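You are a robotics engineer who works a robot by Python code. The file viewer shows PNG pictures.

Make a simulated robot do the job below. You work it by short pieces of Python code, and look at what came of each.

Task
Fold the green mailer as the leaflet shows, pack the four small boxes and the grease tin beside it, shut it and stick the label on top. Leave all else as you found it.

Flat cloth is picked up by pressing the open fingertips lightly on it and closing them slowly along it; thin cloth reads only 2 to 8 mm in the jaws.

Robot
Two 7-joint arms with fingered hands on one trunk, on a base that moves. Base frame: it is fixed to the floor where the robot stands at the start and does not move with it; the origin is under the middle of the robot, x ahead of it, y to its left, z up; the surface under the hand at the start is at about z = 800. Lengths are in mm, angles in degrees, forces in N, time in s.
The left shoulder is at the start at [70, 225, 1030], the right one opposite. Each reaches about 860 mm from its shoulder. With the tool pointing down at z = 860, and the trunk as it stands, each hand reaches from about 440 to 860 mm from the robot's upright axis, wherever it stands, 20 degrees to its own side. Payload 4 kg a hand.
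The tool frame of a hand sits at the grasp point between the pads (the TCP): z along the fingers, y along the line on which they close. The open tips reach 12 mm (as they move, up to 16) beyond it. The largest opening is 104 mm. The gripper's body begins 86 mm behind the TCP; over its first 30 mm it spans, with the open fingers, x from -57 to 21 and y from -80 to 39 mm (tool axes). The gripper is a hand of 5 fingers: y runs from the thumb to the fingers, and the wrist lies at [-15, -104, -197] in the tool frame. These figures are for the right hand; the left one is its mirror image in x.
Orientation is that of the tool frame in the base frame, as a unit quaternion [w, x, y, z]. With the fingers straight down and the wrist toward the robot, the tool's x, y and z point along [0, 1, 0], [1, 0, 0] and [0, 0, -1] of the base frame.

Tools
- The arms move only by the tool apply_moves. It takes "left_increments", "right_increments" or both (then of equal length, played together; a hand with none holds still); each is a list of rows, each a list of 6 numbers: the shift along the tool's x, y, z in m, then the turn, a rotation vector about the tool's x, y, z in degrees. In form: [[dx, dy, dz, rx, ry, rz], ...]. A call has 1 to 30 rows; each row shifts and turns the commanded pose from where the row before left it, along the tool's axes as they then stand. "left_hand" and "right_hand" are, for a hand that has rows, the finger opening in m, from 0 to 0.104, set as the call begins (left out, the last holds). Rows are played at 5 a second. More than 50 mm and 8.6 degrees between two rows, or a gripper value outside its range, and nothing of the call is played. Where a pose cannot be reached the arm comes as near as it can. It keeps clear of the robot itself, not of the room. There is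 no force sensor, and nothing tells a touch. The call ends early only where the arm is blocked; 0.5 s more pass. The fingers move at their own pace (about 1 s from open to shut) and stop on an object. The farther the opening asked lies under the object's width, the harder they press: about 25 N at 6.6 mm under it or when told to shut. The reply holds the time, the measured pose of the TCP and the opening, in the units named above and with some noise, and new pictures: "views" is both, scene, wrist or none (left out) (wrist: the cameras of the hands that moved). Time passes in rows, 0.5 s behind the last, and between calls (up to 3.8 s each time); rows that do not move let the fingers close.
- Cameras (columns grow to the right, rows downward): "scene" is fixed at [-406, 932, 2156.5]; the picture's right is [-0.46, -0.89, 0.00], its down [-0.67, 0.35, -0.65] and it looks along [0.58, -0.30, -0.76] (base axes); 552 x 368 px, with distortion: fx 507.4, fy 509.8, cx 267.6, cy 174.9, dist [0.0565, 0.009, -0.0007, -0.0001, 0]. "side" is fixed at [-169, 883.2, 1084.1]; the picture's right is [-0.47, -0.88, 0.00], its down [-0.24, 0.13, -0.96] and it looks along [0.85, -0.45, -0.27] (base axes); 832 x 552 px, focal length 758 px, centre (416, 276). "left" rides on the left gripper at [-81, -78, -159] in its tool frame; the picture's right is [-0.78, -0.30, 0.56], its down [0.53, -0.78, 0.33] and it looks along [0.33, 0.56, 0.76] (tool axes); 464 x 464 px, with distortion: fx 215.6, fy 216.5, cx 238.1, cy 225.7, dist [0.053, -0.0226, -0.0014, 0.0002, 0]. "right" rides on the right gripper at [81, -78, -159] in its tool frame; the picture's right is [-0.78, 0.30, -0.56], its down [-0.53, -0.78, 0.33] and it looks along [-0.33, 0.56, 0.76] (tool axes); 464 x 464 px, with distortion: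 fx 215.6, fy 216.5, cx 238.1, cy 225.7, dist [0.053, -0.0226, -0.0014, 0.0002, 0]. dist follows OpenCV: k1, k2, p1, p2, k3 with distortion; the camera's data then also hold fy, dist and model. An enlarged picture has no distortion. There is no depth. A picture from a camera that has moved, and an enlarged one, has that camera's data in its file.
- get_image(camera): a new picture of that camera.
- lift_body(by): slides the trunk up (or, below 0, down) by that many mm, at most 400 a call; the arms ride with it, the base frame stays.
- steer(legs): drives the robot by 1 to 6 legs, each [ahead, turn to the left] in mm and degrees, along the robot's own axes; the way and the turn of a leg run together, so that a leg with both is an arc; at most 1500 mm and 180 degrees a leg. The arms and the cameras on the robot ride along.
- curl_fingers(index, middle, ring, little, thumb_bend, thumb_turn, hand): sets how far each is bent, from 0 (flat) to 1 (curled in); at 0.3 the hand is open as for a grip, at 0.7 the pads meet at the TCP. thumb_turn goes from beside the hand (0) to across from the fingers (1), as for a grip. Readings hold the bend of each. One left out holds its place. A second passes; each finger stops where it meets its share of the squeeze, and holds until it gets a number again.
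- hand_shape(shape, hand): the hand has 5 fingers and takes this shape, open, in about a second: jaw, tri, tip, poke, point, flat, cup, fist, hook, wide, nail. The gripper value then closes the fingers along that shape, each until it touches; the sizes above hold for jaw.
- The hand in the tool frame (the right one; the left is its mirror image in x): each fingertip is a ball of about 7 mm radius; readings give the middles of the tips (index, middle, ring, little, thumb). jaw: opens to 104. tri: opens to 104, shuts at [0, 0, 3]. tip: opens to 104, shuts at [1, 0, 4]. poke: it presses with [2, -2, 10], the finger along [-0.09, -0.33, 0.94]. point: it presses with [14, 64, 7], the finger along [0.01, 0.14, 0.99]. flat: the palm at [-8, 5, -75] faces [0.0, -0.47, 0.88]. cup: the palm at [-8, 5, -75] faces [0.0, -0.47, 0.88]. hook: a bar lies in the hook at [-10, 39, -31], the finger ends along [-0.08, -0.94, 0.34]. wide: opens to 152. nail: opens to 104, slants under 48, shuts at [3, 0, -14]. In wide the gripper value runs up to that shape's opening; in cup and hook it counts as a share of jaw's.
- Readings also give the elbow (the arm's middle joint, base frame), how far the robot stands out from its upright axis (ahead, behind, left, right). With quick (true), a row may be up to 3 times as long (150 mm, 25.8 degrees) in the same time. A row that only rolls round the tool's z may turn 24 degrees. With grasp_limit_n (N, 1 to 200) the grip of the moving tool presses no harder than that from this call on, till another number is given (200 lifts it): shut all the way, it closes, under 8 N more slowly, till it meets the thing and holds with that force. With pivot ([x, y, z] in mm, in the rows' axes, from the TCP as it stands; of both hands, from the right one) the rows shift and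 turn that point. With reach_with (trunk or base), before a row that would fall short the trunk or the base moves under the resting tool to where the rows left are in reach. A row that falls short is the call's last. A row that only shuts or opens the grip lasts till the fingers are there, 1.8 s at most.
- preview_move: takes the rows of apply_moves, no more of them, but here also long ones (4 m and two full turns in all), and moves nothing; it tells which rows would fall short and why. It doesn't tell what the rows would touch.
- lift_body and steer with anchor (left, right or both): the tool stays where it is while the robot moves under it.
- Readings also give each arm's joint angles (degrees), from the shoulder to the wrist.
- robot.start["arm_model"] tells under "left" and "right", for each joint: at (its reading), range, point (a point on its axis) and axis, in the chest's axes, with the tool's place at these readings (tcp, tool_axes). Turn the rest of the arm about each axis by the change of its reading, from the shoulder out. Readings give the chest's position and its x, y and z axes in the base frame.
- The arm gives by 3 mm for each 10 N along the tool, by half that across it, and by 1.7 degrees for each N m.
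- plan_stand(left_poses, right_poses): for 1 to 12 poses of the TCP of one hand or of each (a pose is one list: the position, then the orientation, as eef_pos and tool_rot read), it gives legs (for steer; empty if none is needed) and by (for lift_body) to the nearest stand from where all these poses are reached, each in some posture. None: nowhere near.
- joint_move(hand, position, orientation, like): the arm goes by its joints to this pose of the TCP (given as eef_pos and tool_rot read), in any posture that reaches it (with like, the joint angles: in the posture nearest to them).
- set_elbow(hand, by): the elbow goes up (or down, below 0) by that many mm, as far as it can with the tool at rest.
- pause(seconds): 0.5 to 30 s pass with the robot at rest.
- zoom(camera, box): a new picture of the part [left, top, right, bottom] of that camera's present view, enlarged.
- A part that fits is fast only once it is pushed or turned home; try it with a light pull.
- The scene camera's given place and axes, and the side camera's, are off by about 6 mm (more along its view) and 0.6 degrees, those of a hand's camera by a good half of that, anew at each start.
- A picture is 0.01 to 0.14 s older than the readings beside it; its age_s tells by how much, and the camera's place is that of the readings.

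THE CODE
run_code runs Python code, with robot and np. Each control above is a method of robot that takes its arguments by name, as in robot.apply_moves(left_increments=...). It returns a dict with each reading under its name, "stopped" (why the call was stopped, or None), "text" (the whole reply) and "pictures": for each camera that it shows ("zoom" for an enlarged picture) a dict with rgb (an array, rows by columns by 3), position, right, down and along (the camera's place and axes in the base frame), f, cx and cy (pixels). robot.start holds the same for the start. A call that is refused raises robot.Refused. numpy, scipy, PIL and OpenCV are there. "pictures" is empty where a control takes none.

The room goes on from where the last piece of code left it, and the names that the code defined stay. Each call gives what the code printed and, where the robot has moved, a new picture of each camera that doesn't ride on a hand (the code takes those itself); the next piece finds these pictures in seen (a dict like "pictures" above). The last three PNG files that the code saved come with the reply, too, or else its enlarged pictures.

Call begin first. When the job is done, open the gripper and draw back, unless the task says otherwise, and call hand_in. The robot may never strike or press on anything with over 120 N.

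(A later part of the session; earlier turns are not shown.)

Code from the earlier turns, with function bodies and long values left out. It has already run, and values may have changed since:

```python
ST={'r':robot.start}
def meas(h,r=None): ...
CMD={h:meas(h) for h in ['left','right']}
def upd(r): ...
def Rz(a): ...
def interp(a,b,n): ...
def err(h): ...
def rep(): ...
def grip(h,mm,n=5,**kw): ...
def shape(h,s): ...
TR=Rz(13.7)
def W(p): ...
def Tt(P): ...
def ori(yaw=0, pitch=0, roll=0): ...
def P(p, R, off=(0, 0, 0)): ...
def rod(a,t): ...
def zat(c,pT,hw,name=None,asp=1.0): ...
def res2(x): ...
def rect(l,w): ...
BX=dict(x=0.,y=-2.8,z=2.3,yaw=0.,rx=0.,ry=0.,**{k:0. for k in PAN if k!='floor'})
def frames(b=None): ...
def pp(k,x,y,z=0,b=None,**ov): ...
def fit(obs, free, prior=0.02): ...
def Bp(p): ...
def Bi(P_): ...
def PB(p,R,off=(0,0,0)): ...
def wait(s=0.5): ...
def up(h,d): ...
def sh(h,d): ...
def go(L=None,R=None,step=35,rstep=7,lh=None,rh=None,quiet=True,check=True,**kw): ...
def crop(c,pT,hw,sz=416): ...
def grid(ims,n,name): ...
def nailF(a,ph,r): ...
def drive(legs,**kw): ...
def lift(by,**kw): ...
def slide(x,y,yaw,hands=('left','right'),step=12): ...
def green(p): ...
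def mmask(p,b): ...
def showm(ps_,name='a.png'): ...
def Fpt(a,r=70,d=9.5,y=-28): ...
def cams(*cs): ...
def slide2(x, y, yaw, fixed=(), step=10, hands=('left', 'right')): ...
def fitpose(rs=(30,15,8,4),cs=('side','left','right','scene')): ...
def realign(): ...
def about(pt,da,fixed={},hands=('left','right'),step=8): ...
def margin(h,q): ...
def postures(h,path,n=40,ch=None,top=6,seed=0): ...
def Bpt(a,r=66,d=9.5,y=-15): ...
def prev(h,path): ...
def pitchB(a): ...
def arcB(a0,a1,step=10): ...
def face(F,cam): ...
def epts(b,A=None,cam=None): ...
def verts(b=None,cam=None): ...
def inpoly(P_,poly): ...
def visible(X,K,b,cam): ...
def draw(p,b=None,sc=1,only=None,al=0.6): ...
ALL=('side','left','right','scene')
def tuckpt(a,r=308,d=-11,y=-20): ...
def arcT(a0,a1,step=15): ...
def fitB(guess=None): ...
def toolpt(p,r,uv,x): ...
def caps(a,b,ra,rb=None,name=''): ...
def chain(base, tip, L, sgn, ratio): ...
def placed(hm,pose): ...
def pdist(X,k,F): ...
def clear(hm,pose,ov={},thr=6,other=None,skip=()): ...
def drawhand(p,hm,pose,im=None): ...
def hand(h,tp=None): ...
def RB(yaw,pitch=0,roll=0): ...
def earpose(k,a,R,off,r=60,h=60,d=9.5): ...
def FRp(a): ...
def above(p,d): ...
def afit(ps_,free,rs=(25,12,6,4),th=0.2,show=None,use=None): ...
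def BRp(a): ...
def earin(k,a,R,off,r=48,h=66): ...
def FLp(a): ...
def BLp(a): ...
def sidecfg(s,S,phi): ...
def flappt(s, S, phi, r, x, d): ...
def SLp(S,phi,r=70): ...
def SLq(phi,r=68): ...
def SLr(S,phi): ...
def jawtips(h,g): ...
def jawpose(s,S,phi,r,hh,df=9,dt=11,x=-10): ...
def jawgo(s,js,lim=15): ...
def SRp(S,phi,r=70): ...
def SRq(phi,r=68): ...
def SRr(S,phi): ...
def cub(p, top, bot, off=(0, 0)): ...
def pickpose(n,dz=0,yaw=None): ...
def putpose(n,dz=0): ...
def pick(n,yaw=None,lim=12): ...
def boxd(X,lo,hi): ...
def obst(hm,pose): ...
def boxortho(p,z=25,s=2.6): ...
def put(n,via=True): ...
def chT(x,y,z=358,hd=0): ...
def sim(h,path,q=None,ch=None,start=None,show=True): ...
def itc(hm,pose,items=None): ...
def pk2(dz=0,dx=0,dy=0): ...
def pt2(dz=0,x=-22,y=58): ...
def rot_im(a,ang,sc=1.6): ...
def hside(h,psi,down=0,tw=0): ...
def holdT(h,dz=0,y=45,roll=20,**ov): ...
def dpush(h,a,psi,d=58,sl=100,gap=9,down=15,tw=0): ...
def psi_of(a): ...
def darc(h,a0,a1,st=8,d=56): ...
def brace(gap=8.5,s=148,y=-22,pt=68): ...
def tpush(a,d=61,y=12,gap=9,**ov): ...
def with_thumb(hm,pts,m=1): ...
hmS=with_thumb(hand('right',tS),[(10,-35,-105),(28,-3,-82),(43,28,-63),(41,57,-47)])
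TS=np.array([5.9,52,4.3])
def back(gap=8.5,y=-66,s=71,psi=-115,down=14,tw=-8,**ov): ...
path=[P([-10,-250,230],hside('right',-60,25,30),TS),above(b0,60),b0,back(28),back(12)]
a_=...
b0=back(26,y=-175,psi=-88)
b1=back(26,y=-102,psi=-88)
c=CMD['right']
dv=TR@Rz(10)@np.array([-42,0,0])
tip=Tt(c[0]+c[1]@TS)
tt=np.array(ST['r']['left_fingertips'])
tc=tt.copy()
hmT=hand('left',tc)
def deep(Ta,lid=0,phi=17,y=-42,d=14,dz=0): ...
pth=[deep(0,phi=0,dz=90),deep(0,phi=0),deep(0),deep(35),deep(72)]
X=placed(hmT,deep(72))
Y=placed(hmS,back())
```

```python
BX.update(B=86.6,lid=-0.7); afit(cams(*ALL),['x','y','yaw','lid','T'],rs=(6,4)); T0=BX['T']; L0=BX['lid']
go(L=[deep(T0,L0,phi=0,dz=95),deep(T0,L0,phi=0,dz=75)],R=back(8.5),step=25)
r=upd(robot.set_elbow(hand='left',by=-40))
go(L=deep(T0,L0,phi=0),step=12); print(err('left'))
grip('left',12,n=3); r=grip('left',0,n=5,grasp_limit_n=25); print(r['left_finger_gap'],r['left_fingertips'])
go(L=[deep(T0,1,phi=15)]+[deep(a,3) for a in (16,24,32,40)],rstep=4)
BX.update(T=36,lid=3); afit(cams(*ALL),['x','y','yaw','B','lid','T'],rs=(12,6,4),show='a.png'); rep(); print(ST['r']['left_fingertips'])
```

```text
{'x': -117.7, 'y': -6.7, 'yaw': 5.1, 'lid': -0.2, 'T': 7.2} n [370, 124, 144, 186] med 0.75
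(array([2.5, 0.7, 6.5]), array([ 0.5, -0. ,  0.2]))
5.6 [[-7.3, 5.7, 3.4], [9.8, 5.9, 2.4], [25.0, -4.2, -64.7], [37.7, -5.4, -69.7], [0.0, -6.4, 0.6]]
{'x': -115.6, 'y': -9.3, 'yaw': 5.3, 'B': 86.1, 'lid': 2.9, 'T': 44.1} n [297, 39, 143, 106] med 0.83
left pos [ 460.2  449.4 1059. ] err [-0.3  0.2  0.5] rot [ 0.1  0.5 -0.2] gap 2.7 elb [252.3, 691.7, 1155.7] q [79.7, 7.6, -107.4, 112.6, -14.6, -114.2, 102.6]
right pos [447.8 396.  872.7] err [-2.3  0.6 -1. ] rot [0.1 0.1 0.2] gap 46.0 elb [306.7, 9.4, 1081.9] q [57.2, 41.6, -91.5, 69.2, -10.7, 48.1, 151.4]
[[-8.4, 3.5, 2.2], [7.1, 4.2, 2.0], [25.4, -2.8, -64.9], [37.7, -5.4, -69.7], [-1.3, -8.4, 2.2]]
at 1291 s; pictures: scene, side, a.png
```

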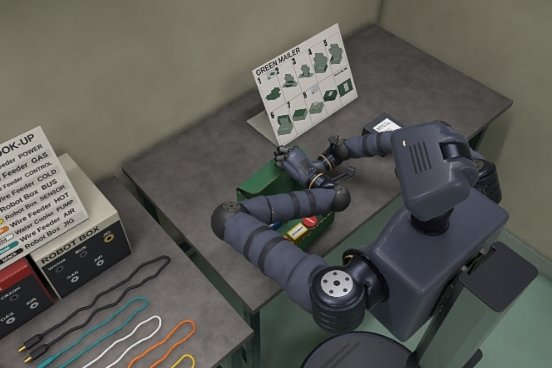

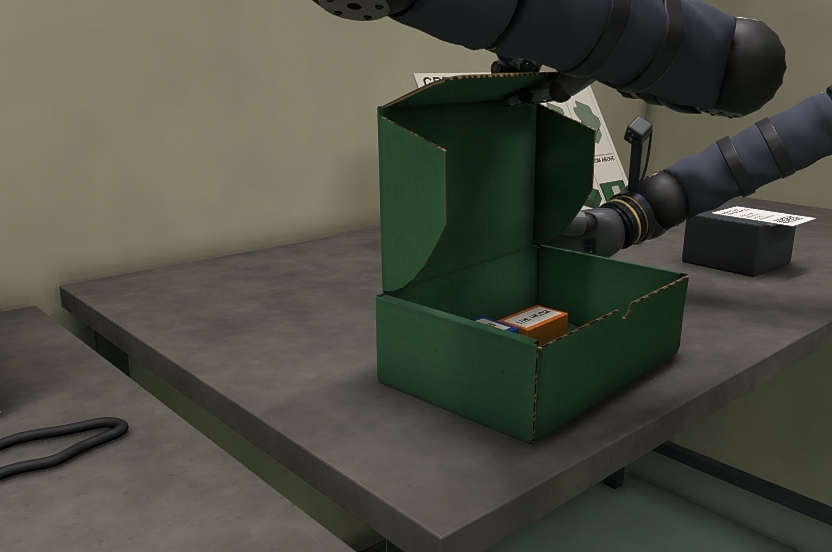

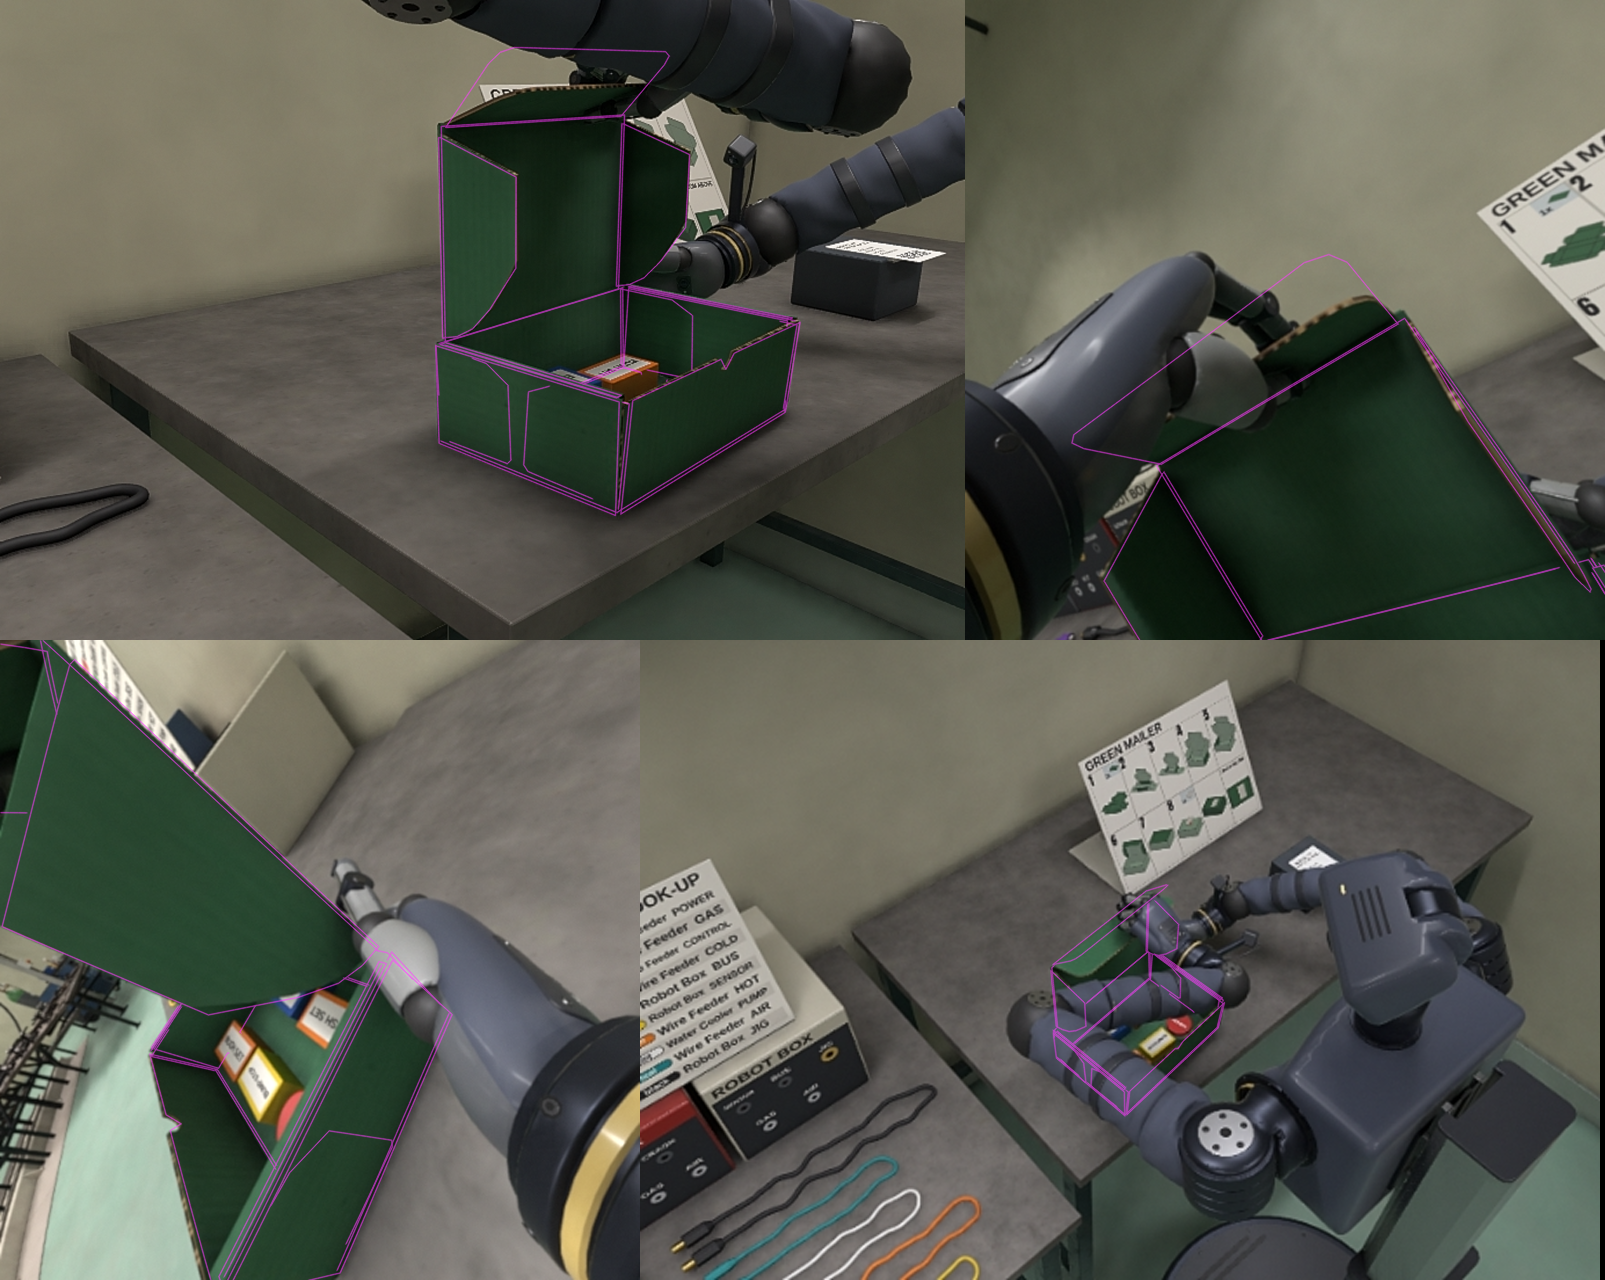

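```python
BX.update(T=68); afit(cams(*ALL),['x','y','yaw','B','lid','T'],rs=(14,6,4),show='a.png')
zat('side',Tt(CMD['left'][0]),130,'b.png');
print(Bi(meas('left')[0]), Bi(W(pp('T',0,-42,0))))
```

```text
{'x': -115.6, 'y': -9.4, 'yaw': 5.2, 'B': 86.4, 'lid': 2.4, 'T': 69.5} n [331, 51, 144, 109] med 0.89
[ 76.1 -41.  259. ] [ 92.8 -42.  245.7]
at 1291 s; pictures: a.png, b.png
```

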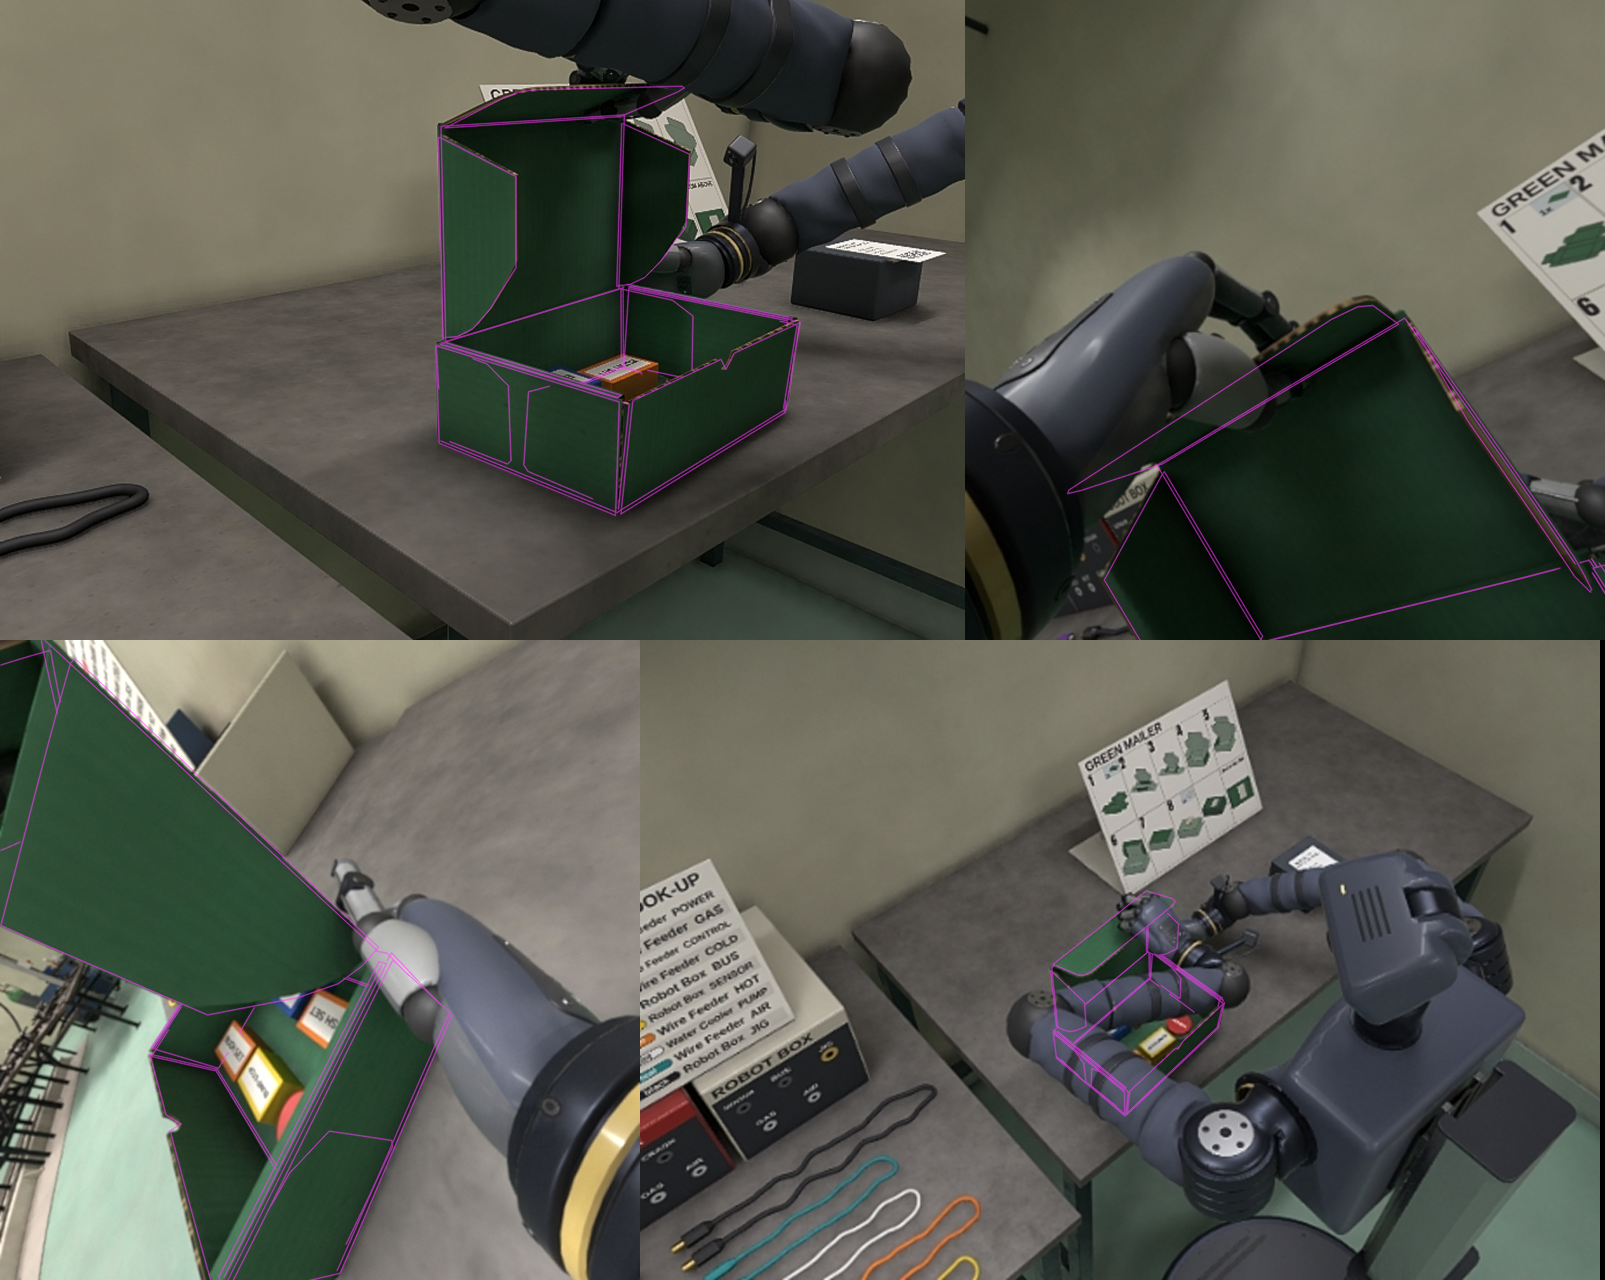

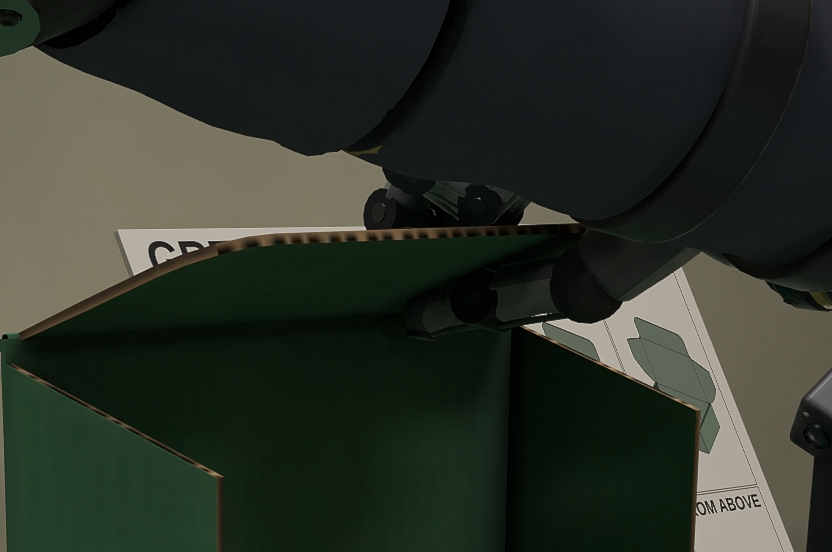

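```python
def about(pose,pT,axT,ang,shift=(0,0,0)):
    Rr=rod(TR@np.asarray(axT,float),np.radians(ang)); c=W(pT); return (c+Rr@(pose[0]-c)+TR@np.asarray(shift,float),Rr@pose[1])
axF=Rz(BX['yaw'])@np.array([0,-1,0.]); crT=pp('T',0,-42,0); hold0=CMD['left']
pth=[about(hold0,crT,axF,a,Rz(BX['yaw'])@np.array([a/30*4,0,0])) for a in (10,20,30)]
print(Bi(pth[-1][0]+pth[-1][1]@[15,-104,-197]), clear(hand('left'),pth[-1],{'T':100,'lid':1},thr=15,skip=('T',),other=(hmS,CMD['right'])))
prev('left',pth)
go(L=pth,rstep=3.5)
BX.update(T=100,lid=1); afit(cams(*ALL),['x','y','yaw','B','lid','T'],rs=(12,6,4),show='a.png'); rep()
```

```text
[-126.6  -25.6  156.4] lid:index3:11 lid:middle3:11 lid:thumb3:9
3 every row is in reach
{'x': -117.9, 'y': -9.3, 'yaw': 4.7, 'B': 86.7, 'lid': -0.1, 'T': 100.1} n [242, 54, 129, 153] med 0.77
left pos [ 460.4  449.3 1049. ] err [0.  0.2 0.5] rot [ 0.3  0.7 -0. ] gap 3.9 elb [234.8, 679.2, 1088.1] q [66.9, 6.0, -115.2, 96.1, -55.1, -115.4, 100.7]
right pos [450.3 395.1 871.6] err [ 0.2 -0.3 -2.1] rot [0.  0.2 0. ] gap 48.2 elb [307.2, 10.8, 1083.9] q [57.0, 41.4, -91.5, 68.8, -10.7, 48.1, 151.2]
at 1293 s; pictures: scene, side, a.png
```

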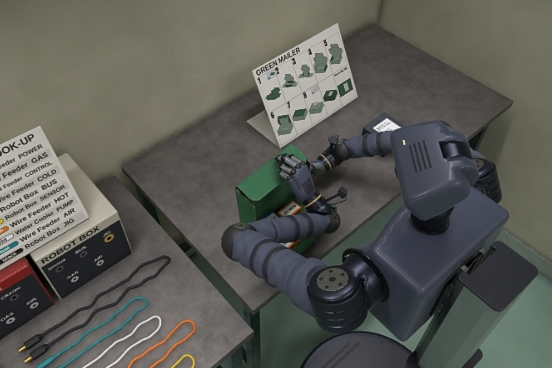

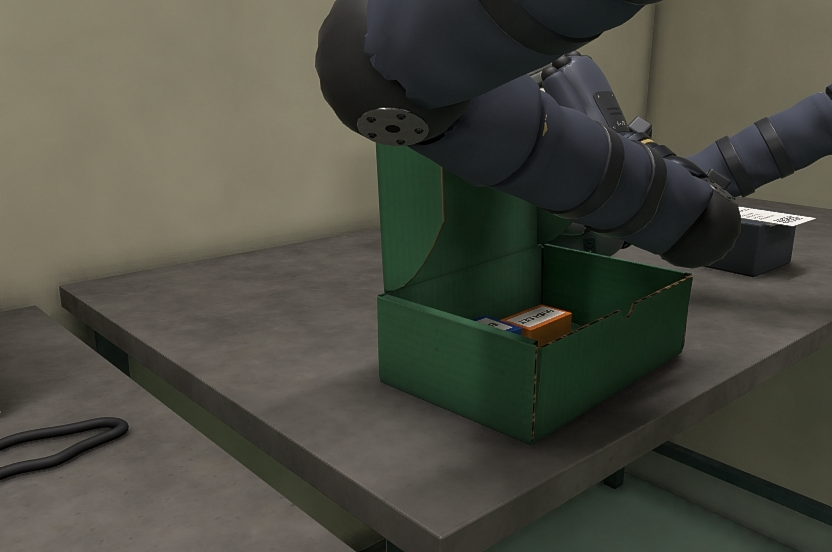

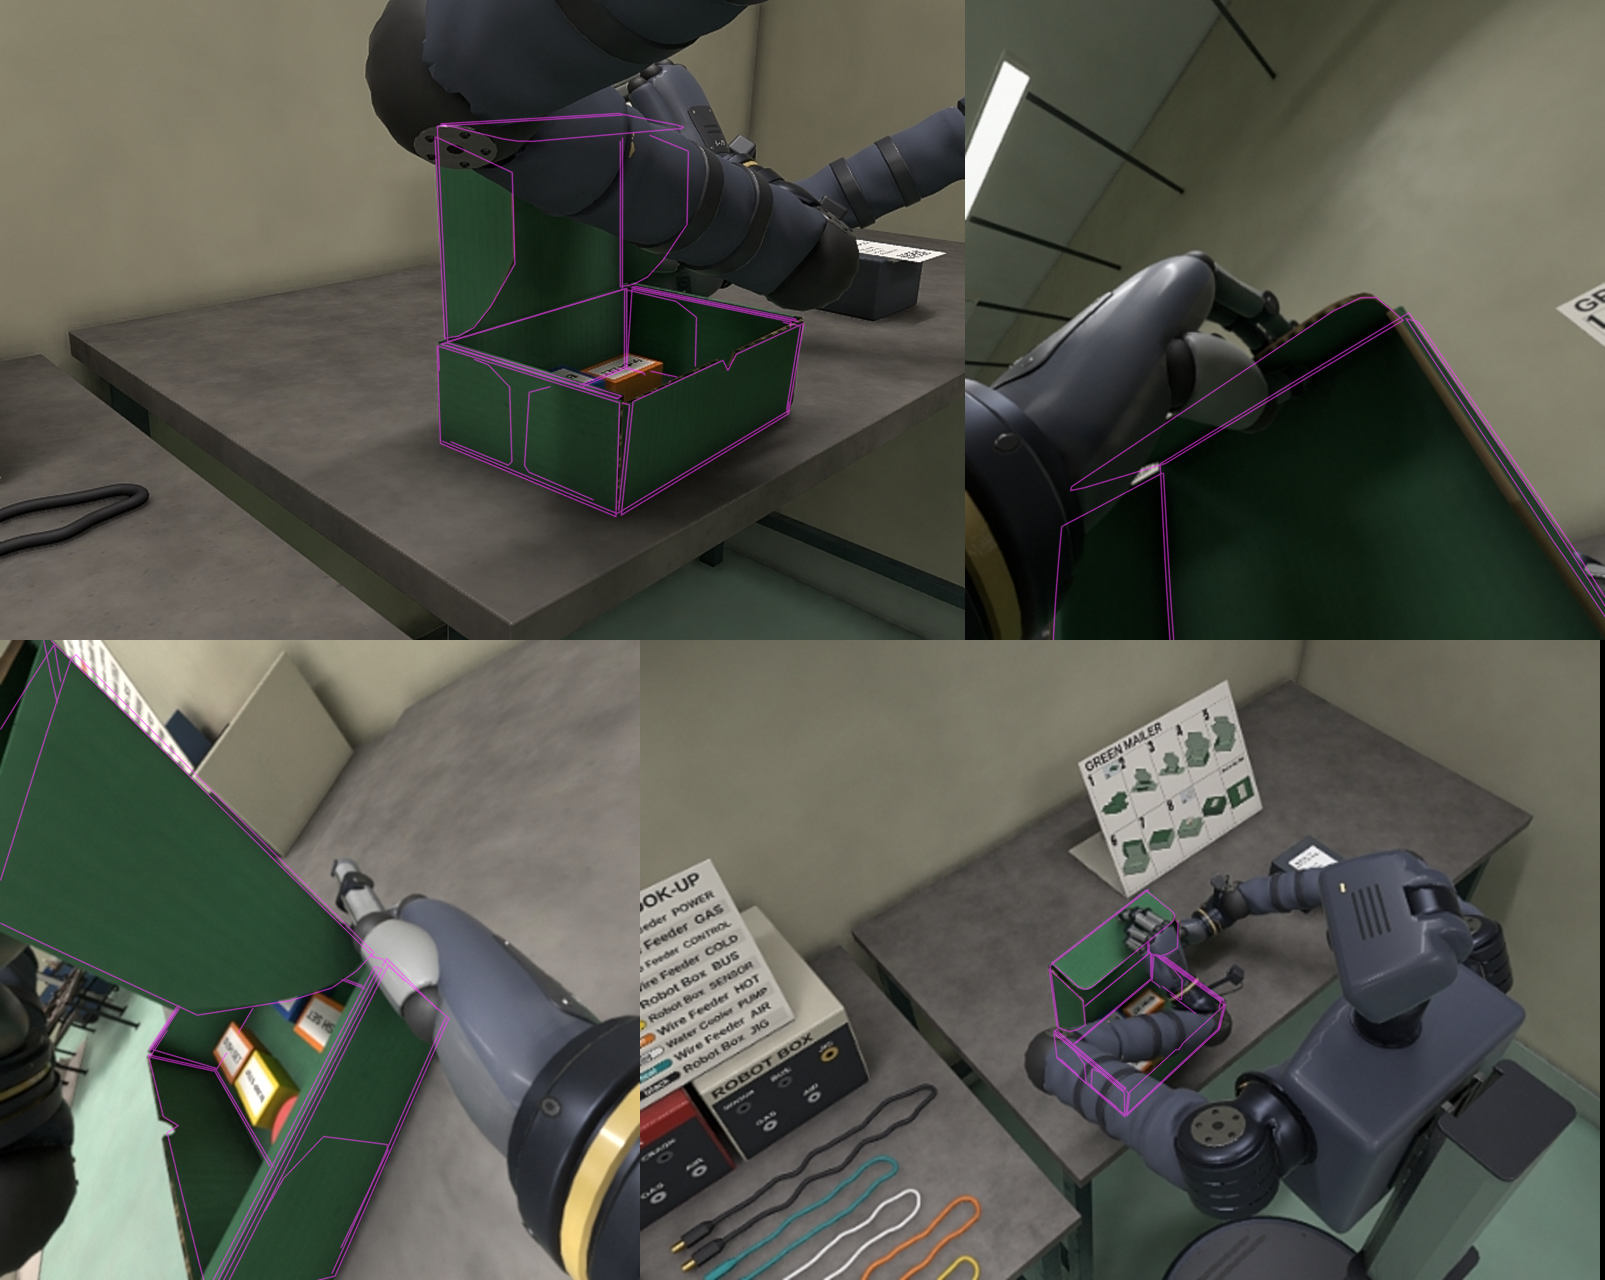

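```python
wait(6)
go(L=[about(hold0,crT,axF,a,Rz(BX['yaw'])@np.array([a/30*4,0,0])) for a in (20,10,3)],rstep=4)
grip('left',40,n=5)
c=CMD['left']; dirn=pp('T',1,0,0,T=72)-pp('T',0,0,0,T=72)
go(L=(c[0]+TR@dirn*75,c[1]),step=12); wait(1)
BX.update(T=72); afit(cams(*ALL),['x','y','yaw','B','lid','T'],rs=(14,6,4)); afit(cams(*ALL),['x','y','yaw','F','B','lid','T','DL','DR'],rs=(6,4),show='a.png'); rep()
```

```text
{'x': -117.0, 'y': -9.5, 'yaw': 4.5, 'B': 86.8, 'lid': 1.4, 'T': 72.5} n [286, 66, 141, 215] med 0.73
{'x': -118.1, 'y': -9.5, 'yaw': 4.4, 'F': 88.6, 'B': 86.0, 'lid': 2.1, 'T': 72.5, 'DL': 92.8, 'DR': 90.8} n [289, 67, 135, 230] med 0.77
left pos [ 394.9  426.  1087.3] err [ 0.9 -1.   2.4] rot [ 0.1  0.2 -0.1] gap 39.3 elb [174.2, 662.0, 991.7] q [44.9, 5.5, -83.1, 121.4, -54.2, -106.1, 64.1]
right pos [449.  396.6 872.5] err [-1.1  1.2 -1.2] rot [0.1 0.1 0.2] gap 46.4 elb [306.4, 10.8, 1079.9] q [57.1, 41.4, -91.5, 68.9, -10.7, 48.2, 151.2]
at 1308 s; pictures: scene, side, a.png
```

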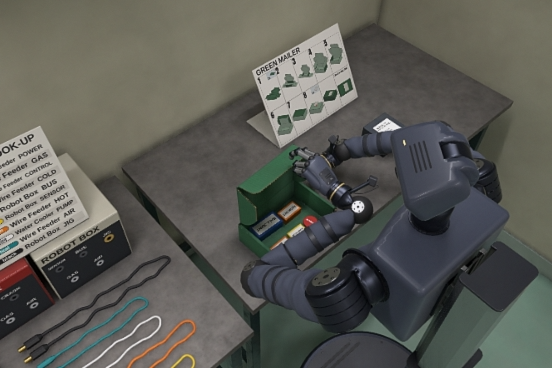

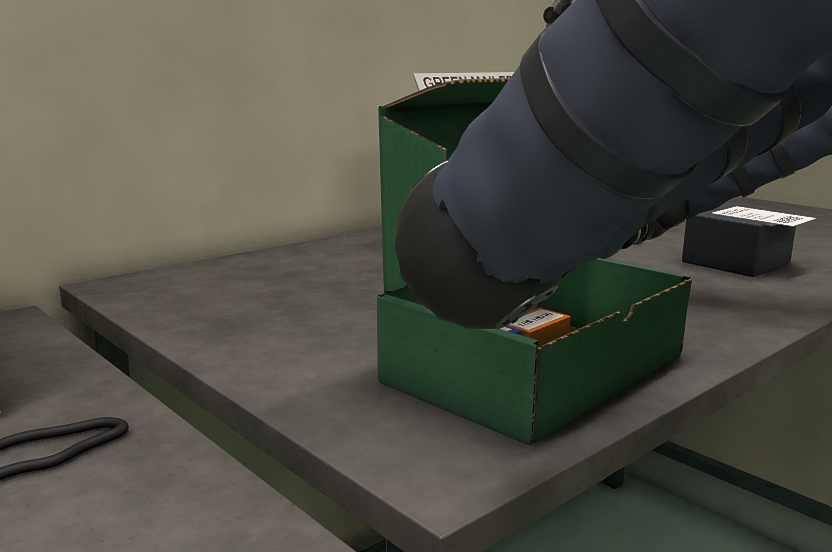

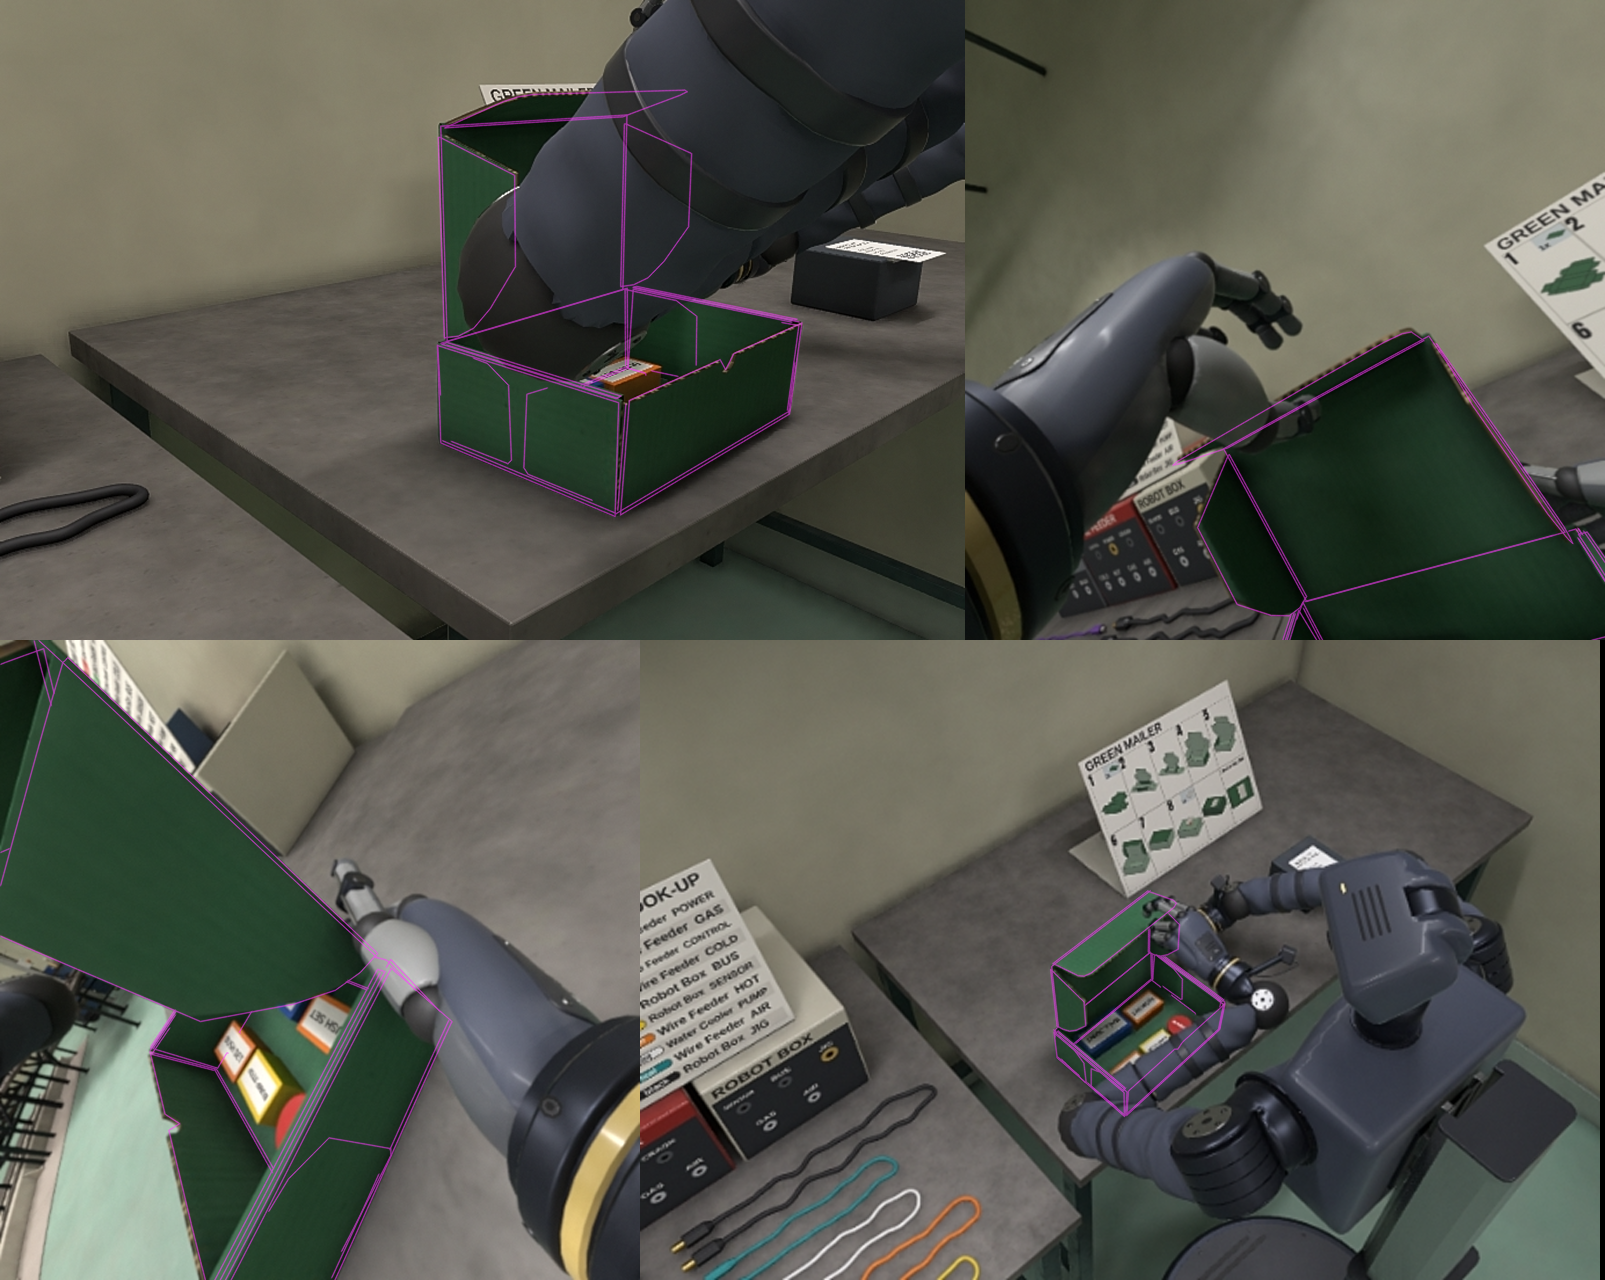

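```python
GO=88; tj=jawtips('left',GO); hmO=hand('left',tj); TH=tj[4]
def thp(th,Ta,r,pt,gap=9.3,y=-52):
    b_=dict(BX,T=Ta,lid=th+90-BX['B']); return P(pp('T',r,y,-gap,b=b_),Rz(BX['yaw'])@ori(0,pt),TH)
SEQ=[(-2,72.5,59,0),(9,80,57,0),(20,88,54,2),(31,93,52,5),(43,97,50,9),(54,104,48,13),(62,106,47,15),(69,105,46,15)]
for th,Ta,r_,pt in SEQ:
    ov={'T':Ta,'lid':th+90-BX['B']}
    print(th,Ta,'tip',Bi(W(pp('T',76.6,0,-1.5,**ov))).round()[[0,2]],clear(hmO,thp(th,Ta,r_,pt),ov,thr=9,other=(hmS,CMD['right'])))
print('F top inner',Bi(W(pp('F',82.3,30,1.5))))
c=CMD['left']; w1=(c[0]+TR@np.array([-25,0,25]),c[1])
pre=thp(-2,72.5,59,0,gap=40)
pth=[w1,P(Tt(pre[0])+[-50,0,50],Rz(BX['yaw'])@ori(0,25)),pre]
sim('left',pth+[thp(*s_) for s_ in SEQ[::2]+SEQ[-1:]]); prev('left',pth+[thp(*s_) for s_ in SEQ])
a_=c; hm=hand('left')
for b_ in pth: print([clear(hm,p_,thr=8) for p_ in interp(a_,b_,4)]); a_=b_
postures('left',[pre]+[thp(*s_) for s_ in SEQ[::2]+SEQ[-1:]],n=12,top=3);
```

```text
-2 72.5 tip [ 24. 273.] T:thumb3:-0
9 80 tip [-12. 247.] T:thumb3:0
20 88 tip [-40. 214.] T:thumb3:0
31 93 tip [-59. 181.] T:thumb3:-0
43 97 tip [-72. 144.] T:thumb3:-0
54 104 tip [-73. 108.] T:thumb3:0
62 106 tip [-72.  84.] T:thumb2:8 T:thumb3:0
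69 105 tip [-73.  64.] F:thumb3:6 lid:index3:4 lid:middle3:4 lid:ring3:7 lid:thumb1:8 lid:thumb2:8 T:thumb1:8 T:thumb2:6 T:thumb3:0
F top inner [-84.7 -30.   83.2]
left [  46.    3.  -84.  126.  -56. -111.   59.] e 0.0 mar 4 elb [-263.  214.  193.] wr [-354.  -54.  320.]
left [  45.  -20.  -41.  113.  -32. -113.   28.] e 0.0 mar 2 elb [-275.   93.  217.] wr [-238.  -52.  490.]
left [  51.  -21.  -27.   93.  -15. -113.   29.] e 15.1 mar 2 elb [-252.   92.  246.] wr [-116.  -41.  491.]
left [  47.  -21.  -28.   95.  -17. -113.   29.] e 8.6 mar 2 elb [-268.   92.  226.] wr [-126.  -44.  467.]
left [  32.  -21.  -36.  109.  -26. -113.   29.] e 10.3 mar 2 elb [-329.   90.  172.] wr [-198.  -48.  417.]
left [  20.  -15.  -48.  116.  -33. -108.   36.] e 0.0 mar 3 elb [-379.  119.  132.] wr [-259.  -57.  358.]
left [ 13.  -8. -55. 116. -38. -98.  45.] e 0.0 mar 11 elb [-415.  157.  109.] wr [-291.  -60.  294.]
left [ 12.  -7. -56. 115. -39. -96.  47.] e 0.0 mar 16 elb [-424.  166.  105.] wr [-294.  -60.  275.]
13 left hand would fall short: row 4, 5, 6, 7, 8, 9, 10, 11 (row 4: the arm would meet the robot's body; short by 36.0 mm and 13.0 degrees; another posture of the arm reaches the last pose; with reach_with the robot looks for a place from which the rows are in reach)
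['', '', '', '']
['', '', '', '']
['', '', '', '']
19 j 6 [108.  10. -98.  91.  71. -83.  88.] -> [  93.   -4. -121.  115.   39.  -96.  134.] elbow [-187.  255.  523.] [-173.  180.  430.]
17 j 6 [106.  10. -95.  91.  69. -85.  88.] -> [  91.   -2. -119.  115.   37.  -98.  132.] elbow [-184.  256.  511.] [-172.  188.  415.]
10 j 6 [ 96.  10. -83.  91.  59. -94.  83.] -> [  79.    3. -110.  115.   27. -104.  121.] elbow [-174.  256.  459.] [-177.  216.  354.]
at 1308 s; pictures: scene, side
```

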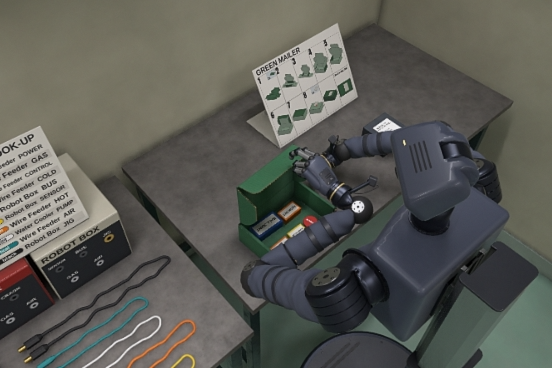

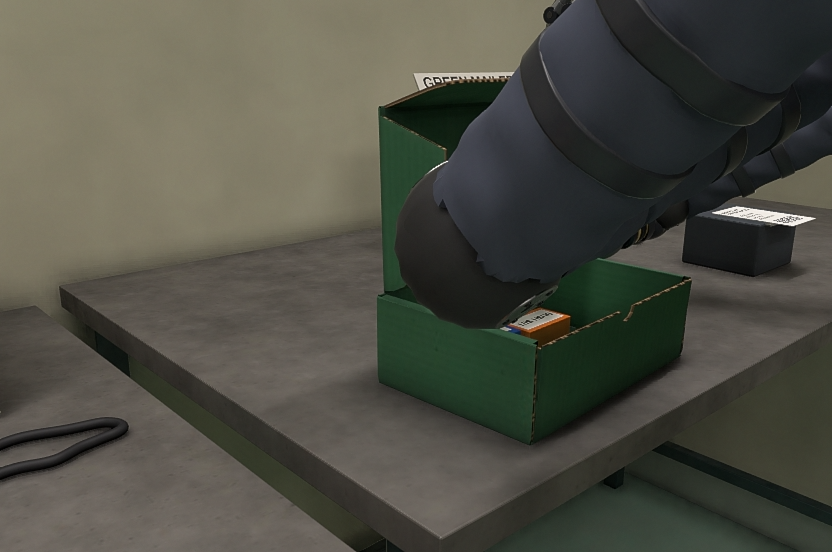

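```python
fr=P([-70,80,370],ori(-20,45),[0,0,0])
sim('left',[w1,fr]); a_=w1; print([clear(hm,p_,thr=10) for p_ in interp(w1,fr,5)])
go(L=[w1,fr],step=25)
r=upd(robot.set_elbow(hand='left',by=290)); rep(); print(Tt(r['left_elbow']))
shape('left','jaw'); grip('left',GO,n=3)
pth=[P(Tt(pre[0])+[-20,30,50],Rz(BX['yaw'])@ori(0,12)),pre]
sim('left',pth+[thp(*s_) for s_ in SEQ[::2]+SEQ[-1:]]); prev('left',pth+[thp(*s_) for s_ in SEQ])
```

```text
left [  46.    3.  -84.  126.  -56. -111.   59.] e 0.0 mar 4 elb [-263.  214.  193.] wr [-354.  -54.  320.]
left [ 46.  37. -38. 142.  14. -78.  47.] e 11.8 mar 2 elb [-293.  410.  247.] wr [-260.  167.  438.]
['', '', '', '', '']
left pos [ 390.2  517.9 1151.5] err [ -7.8 -43.2 -18.5] rot [ 0.5 -3.8  7.2] gap 39.3 elb [128.1, 755.5, 991.8] q [40.3, 22.7, -48.6, 143.9, -12.7, -88.5, 45.4]
right pos [449.  396.2 872.5] err [-1.1  0.8 -1.2] rot [0.2 0.2 0.1] gap 47.2 elb [306.5, 10.8, 1079.2] q [57.1, 41.5, -91.5, 69.1, -10.7, 48.1, 151.3]
Traceback (most recent call last):
  File "code152", line 3, in <module>
    go(L=[w1,fr],step=25)
    ~~^^^^^^^^^^^^^^^^^^^
  File "code20", line 34, in go
    rep(); sync(*Wp.keys()); raise RuntimeError('MOVE: '+str(r.get('stopped'))+str(bad))
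                             ^^^^^^^^^^^^^^^^^^^^^^^^^^^^^^^^^^^^^^^^^^^^^^^^^^^^^^^^^^^
RuntimeError: MOVE: None['left hand out of reach, approached as far as the arm can: row 8 (row 8: joint 4 at its end (1 is at the shoulder); short by 23.0 mm and 4.0 degrees)']
at 1310 s; pictures: scene, side
```

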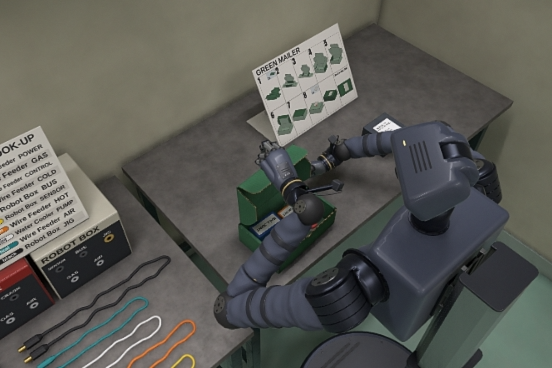

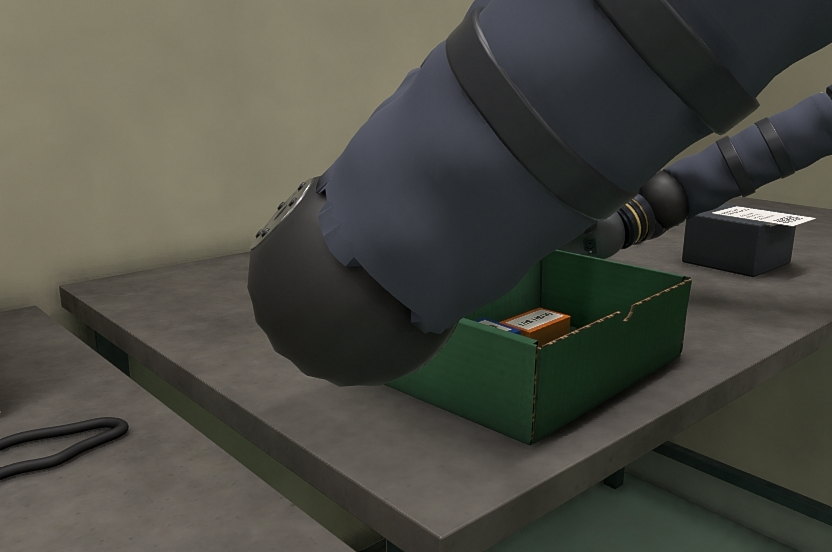

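```python
fr=P([0,60,380],ori(-18,42),[0,0,0]); sim('left',[fr]); print([clear(hm,p_,thr=15) for p_ in interp(CMD['left'],fr,4)])
go(L=fr,step=25)
r=upd(robot.set_elbow(hand='left',by=270)); rep(); print(Tt(r['left_elbow']))
shape('left','jaw'); grip('left',GO,n=3)
pth=[P(Tt(pre[0])+[-20,30,50],Rz(BX['yaw'])@ori(0,12)),pre]
sim('left',pth+[thp(*s_) for s_ in SEQ[::2]+SEQ[-1:]]); prev('left',pth+[thp(*s_) for s_ in SEQ])
```

```text
left [ 50.  27. -37. 128.  15. -78.  39.] e 0.0 mar 5 elb [-259.  355.  243.] wr [-195.  139.  457.]
['', '', '', '']
left pos [ 473.4  561.2 1179.8] err [ 2.6  2.9 -0.2] rot [ 0.1 -0.4 -0.2] gap 39.3 elb [120.4, 861.0, 1318.0] q [114.1, 44.4, -110.5, 127.3, 16.8, -59.7, 98.5]
right pos [449.6 396.4 872.4] err [-0.5  1.  -1.3] rot [0.  0.2 0.1] gap 47.1 elb [307.2, 11.2, 1081.3] q [57.0, 41.4, -91.5, 68.8, -10.7, 48.2, 151.1]
[-268.7  437.1  518. ]
left [ 118.   15. -102.  106.   66.  -83.   98.] e 0.0 mar 18 elb [-213.  285.  574.] wr [-173.  -19.  526.]
left [ 111.    9. -102.   91.   74.  -80.   90.] e 0.0 mar 32 elb [-192.  252.  539.] wr [-115.  -46.  502.]
left [ 109.    9. -104.   94.   71.  -79.   94.] e 0.0 mar 32 elb [-188.  252.  528.] wr [-125.  -47.  473.]
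left [ 108.    8. -107.  108.   65.  -82.  109.] e 0.0 mar 31 elb [-184.  244.  519.] wr [-195.  -53.  425.]
left [ 104.    2. -113.  116.   53.  -88.  126.] e 0.0 mar 25 elb [-178.  209.  496.] wr [-259.  -57.  358.]
left [  99.   -5. -121.  116.   43.  -93.  136.] e 0.0 mar 18 elb [-175.  174.  461.] wr [-291.  -60.  294.]
left [  96.   -6. -123.  115.   41.  -93.  138.] e 0.0 mar 17 elb [-175.  168.  448.] wr [-294.  -60.  275.]
11 every row is in reach
at 1316 s; pictures: scene, side
```

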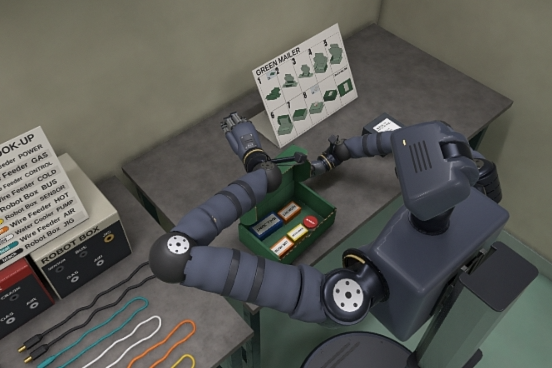

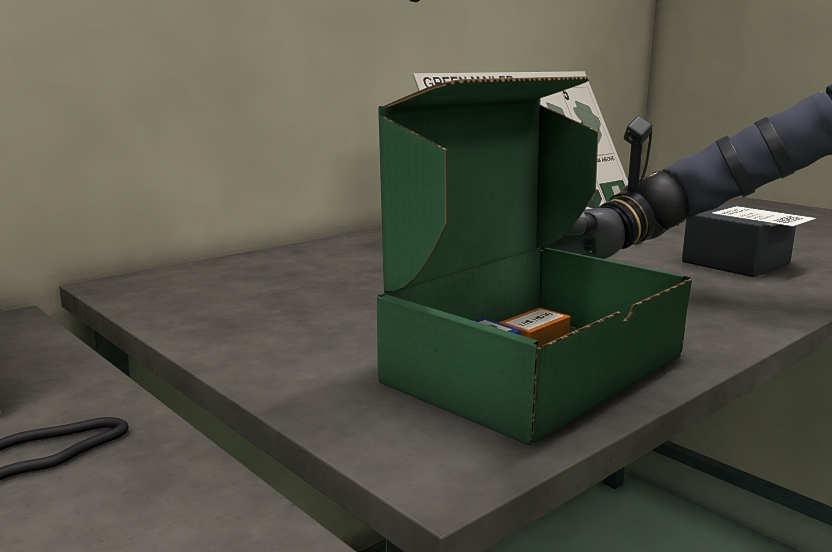

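```python
go(L=pth,step=25); wait(0.5); tj=np.array(ST['r']['left_fingertips']); print(tj); TH=tj[4].copy(); hmO=hand('left',tj)
afit(cams(*ALL),['x','y','yaw','F','B','lid','T','DL','DR'],rs=(6,4))
SEQ[0]=(BX['B']+BX['lid']-90,BX['T'],59,0)
def seqi(a,b,st=4):
    S=np.array(SEQ,float); return [tuple(np.interp(t,S[:,0],S[:,k]) for k in range(4)) for t in np.linspace(a,b,max(2,int(abs(b-a)/st)+1))]
go(L=thp(*SEQ[0],gap=12),R=back(8.0),step=8)
go(L=[thp(*s_) for s_ in seqi(SEQ[0][0],31)],step=14)
BX.update(lid=31+90-BX['B'],T=91); afit(cams(*ALL),['x','y','yaw','B','lid','T','DL','DR'],rs=(14,6,4),show='a.png'); rep(); print(ST['r']['left_fingertips'][4])
def tloc(h,i,k):
    r=ST['r']; m_=meas(h); X=Tt(m_[0]+m_[1]@np.array(r[h+'_fingertips'][i])); return (np.linalg.inv(frames()[k])@np.r_[X,1])[:3].round(1)
print('thumb on T',tloc('left',4,'T'),'support',tloc('right',0,'B'))
```

```text
[[ -6.1  50.3   4. ]
 [ 10.8  50.8   3.1]
 [ 27.1  51.9   0.3]
 [ 42.   48.1 -15.1]
 [  0.3 -51.9   3.4]]
{'x': -118.6, 'y': -9.4, 'yaw': 4.4, 'F': 89.0, 'B': 86.4, 'lid': 0.7, 'T': 74.2, 'DL': 94.6, 'DR': 88.7} n [373, 143, 139, 258] med 0.73
{'x': -122.3, 'y': -9.7, 'yaw': 3.2, 'B': 90.8, 'lid': 26.2, 'T': 101.4, 'DL': 95.0, 'DR': 89.3} n [380, 104, 151, 179] med 0.83
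left pos [ 397.7  418.1 1010.9] err [1.9 2.5 2. ] rot [-0.  -0.2 -0.2] gap 87.8 elb [252.5, 684.9, 1307.3] q [105.7, 6.2, -108.7, 112.6, 58.6, -85.0, 116.8]
right pos [447.3 391.6 873.8] err [-1.5  0.1  0.2] rot [0.3 0.1 0.5] gap 46.7 elb [303.4, 4.0, 1080.8] q [56.7, 42.2, -91.3, 69.6, -10.5, 47.8, 150.9]
[0.3, -51.9, 3.4]
thumb on T [ 50.5 -50.7  -8. ] support [ 70.6 -64.  -16. ]
at 1324 s; pictures: scene, side, a.png
```

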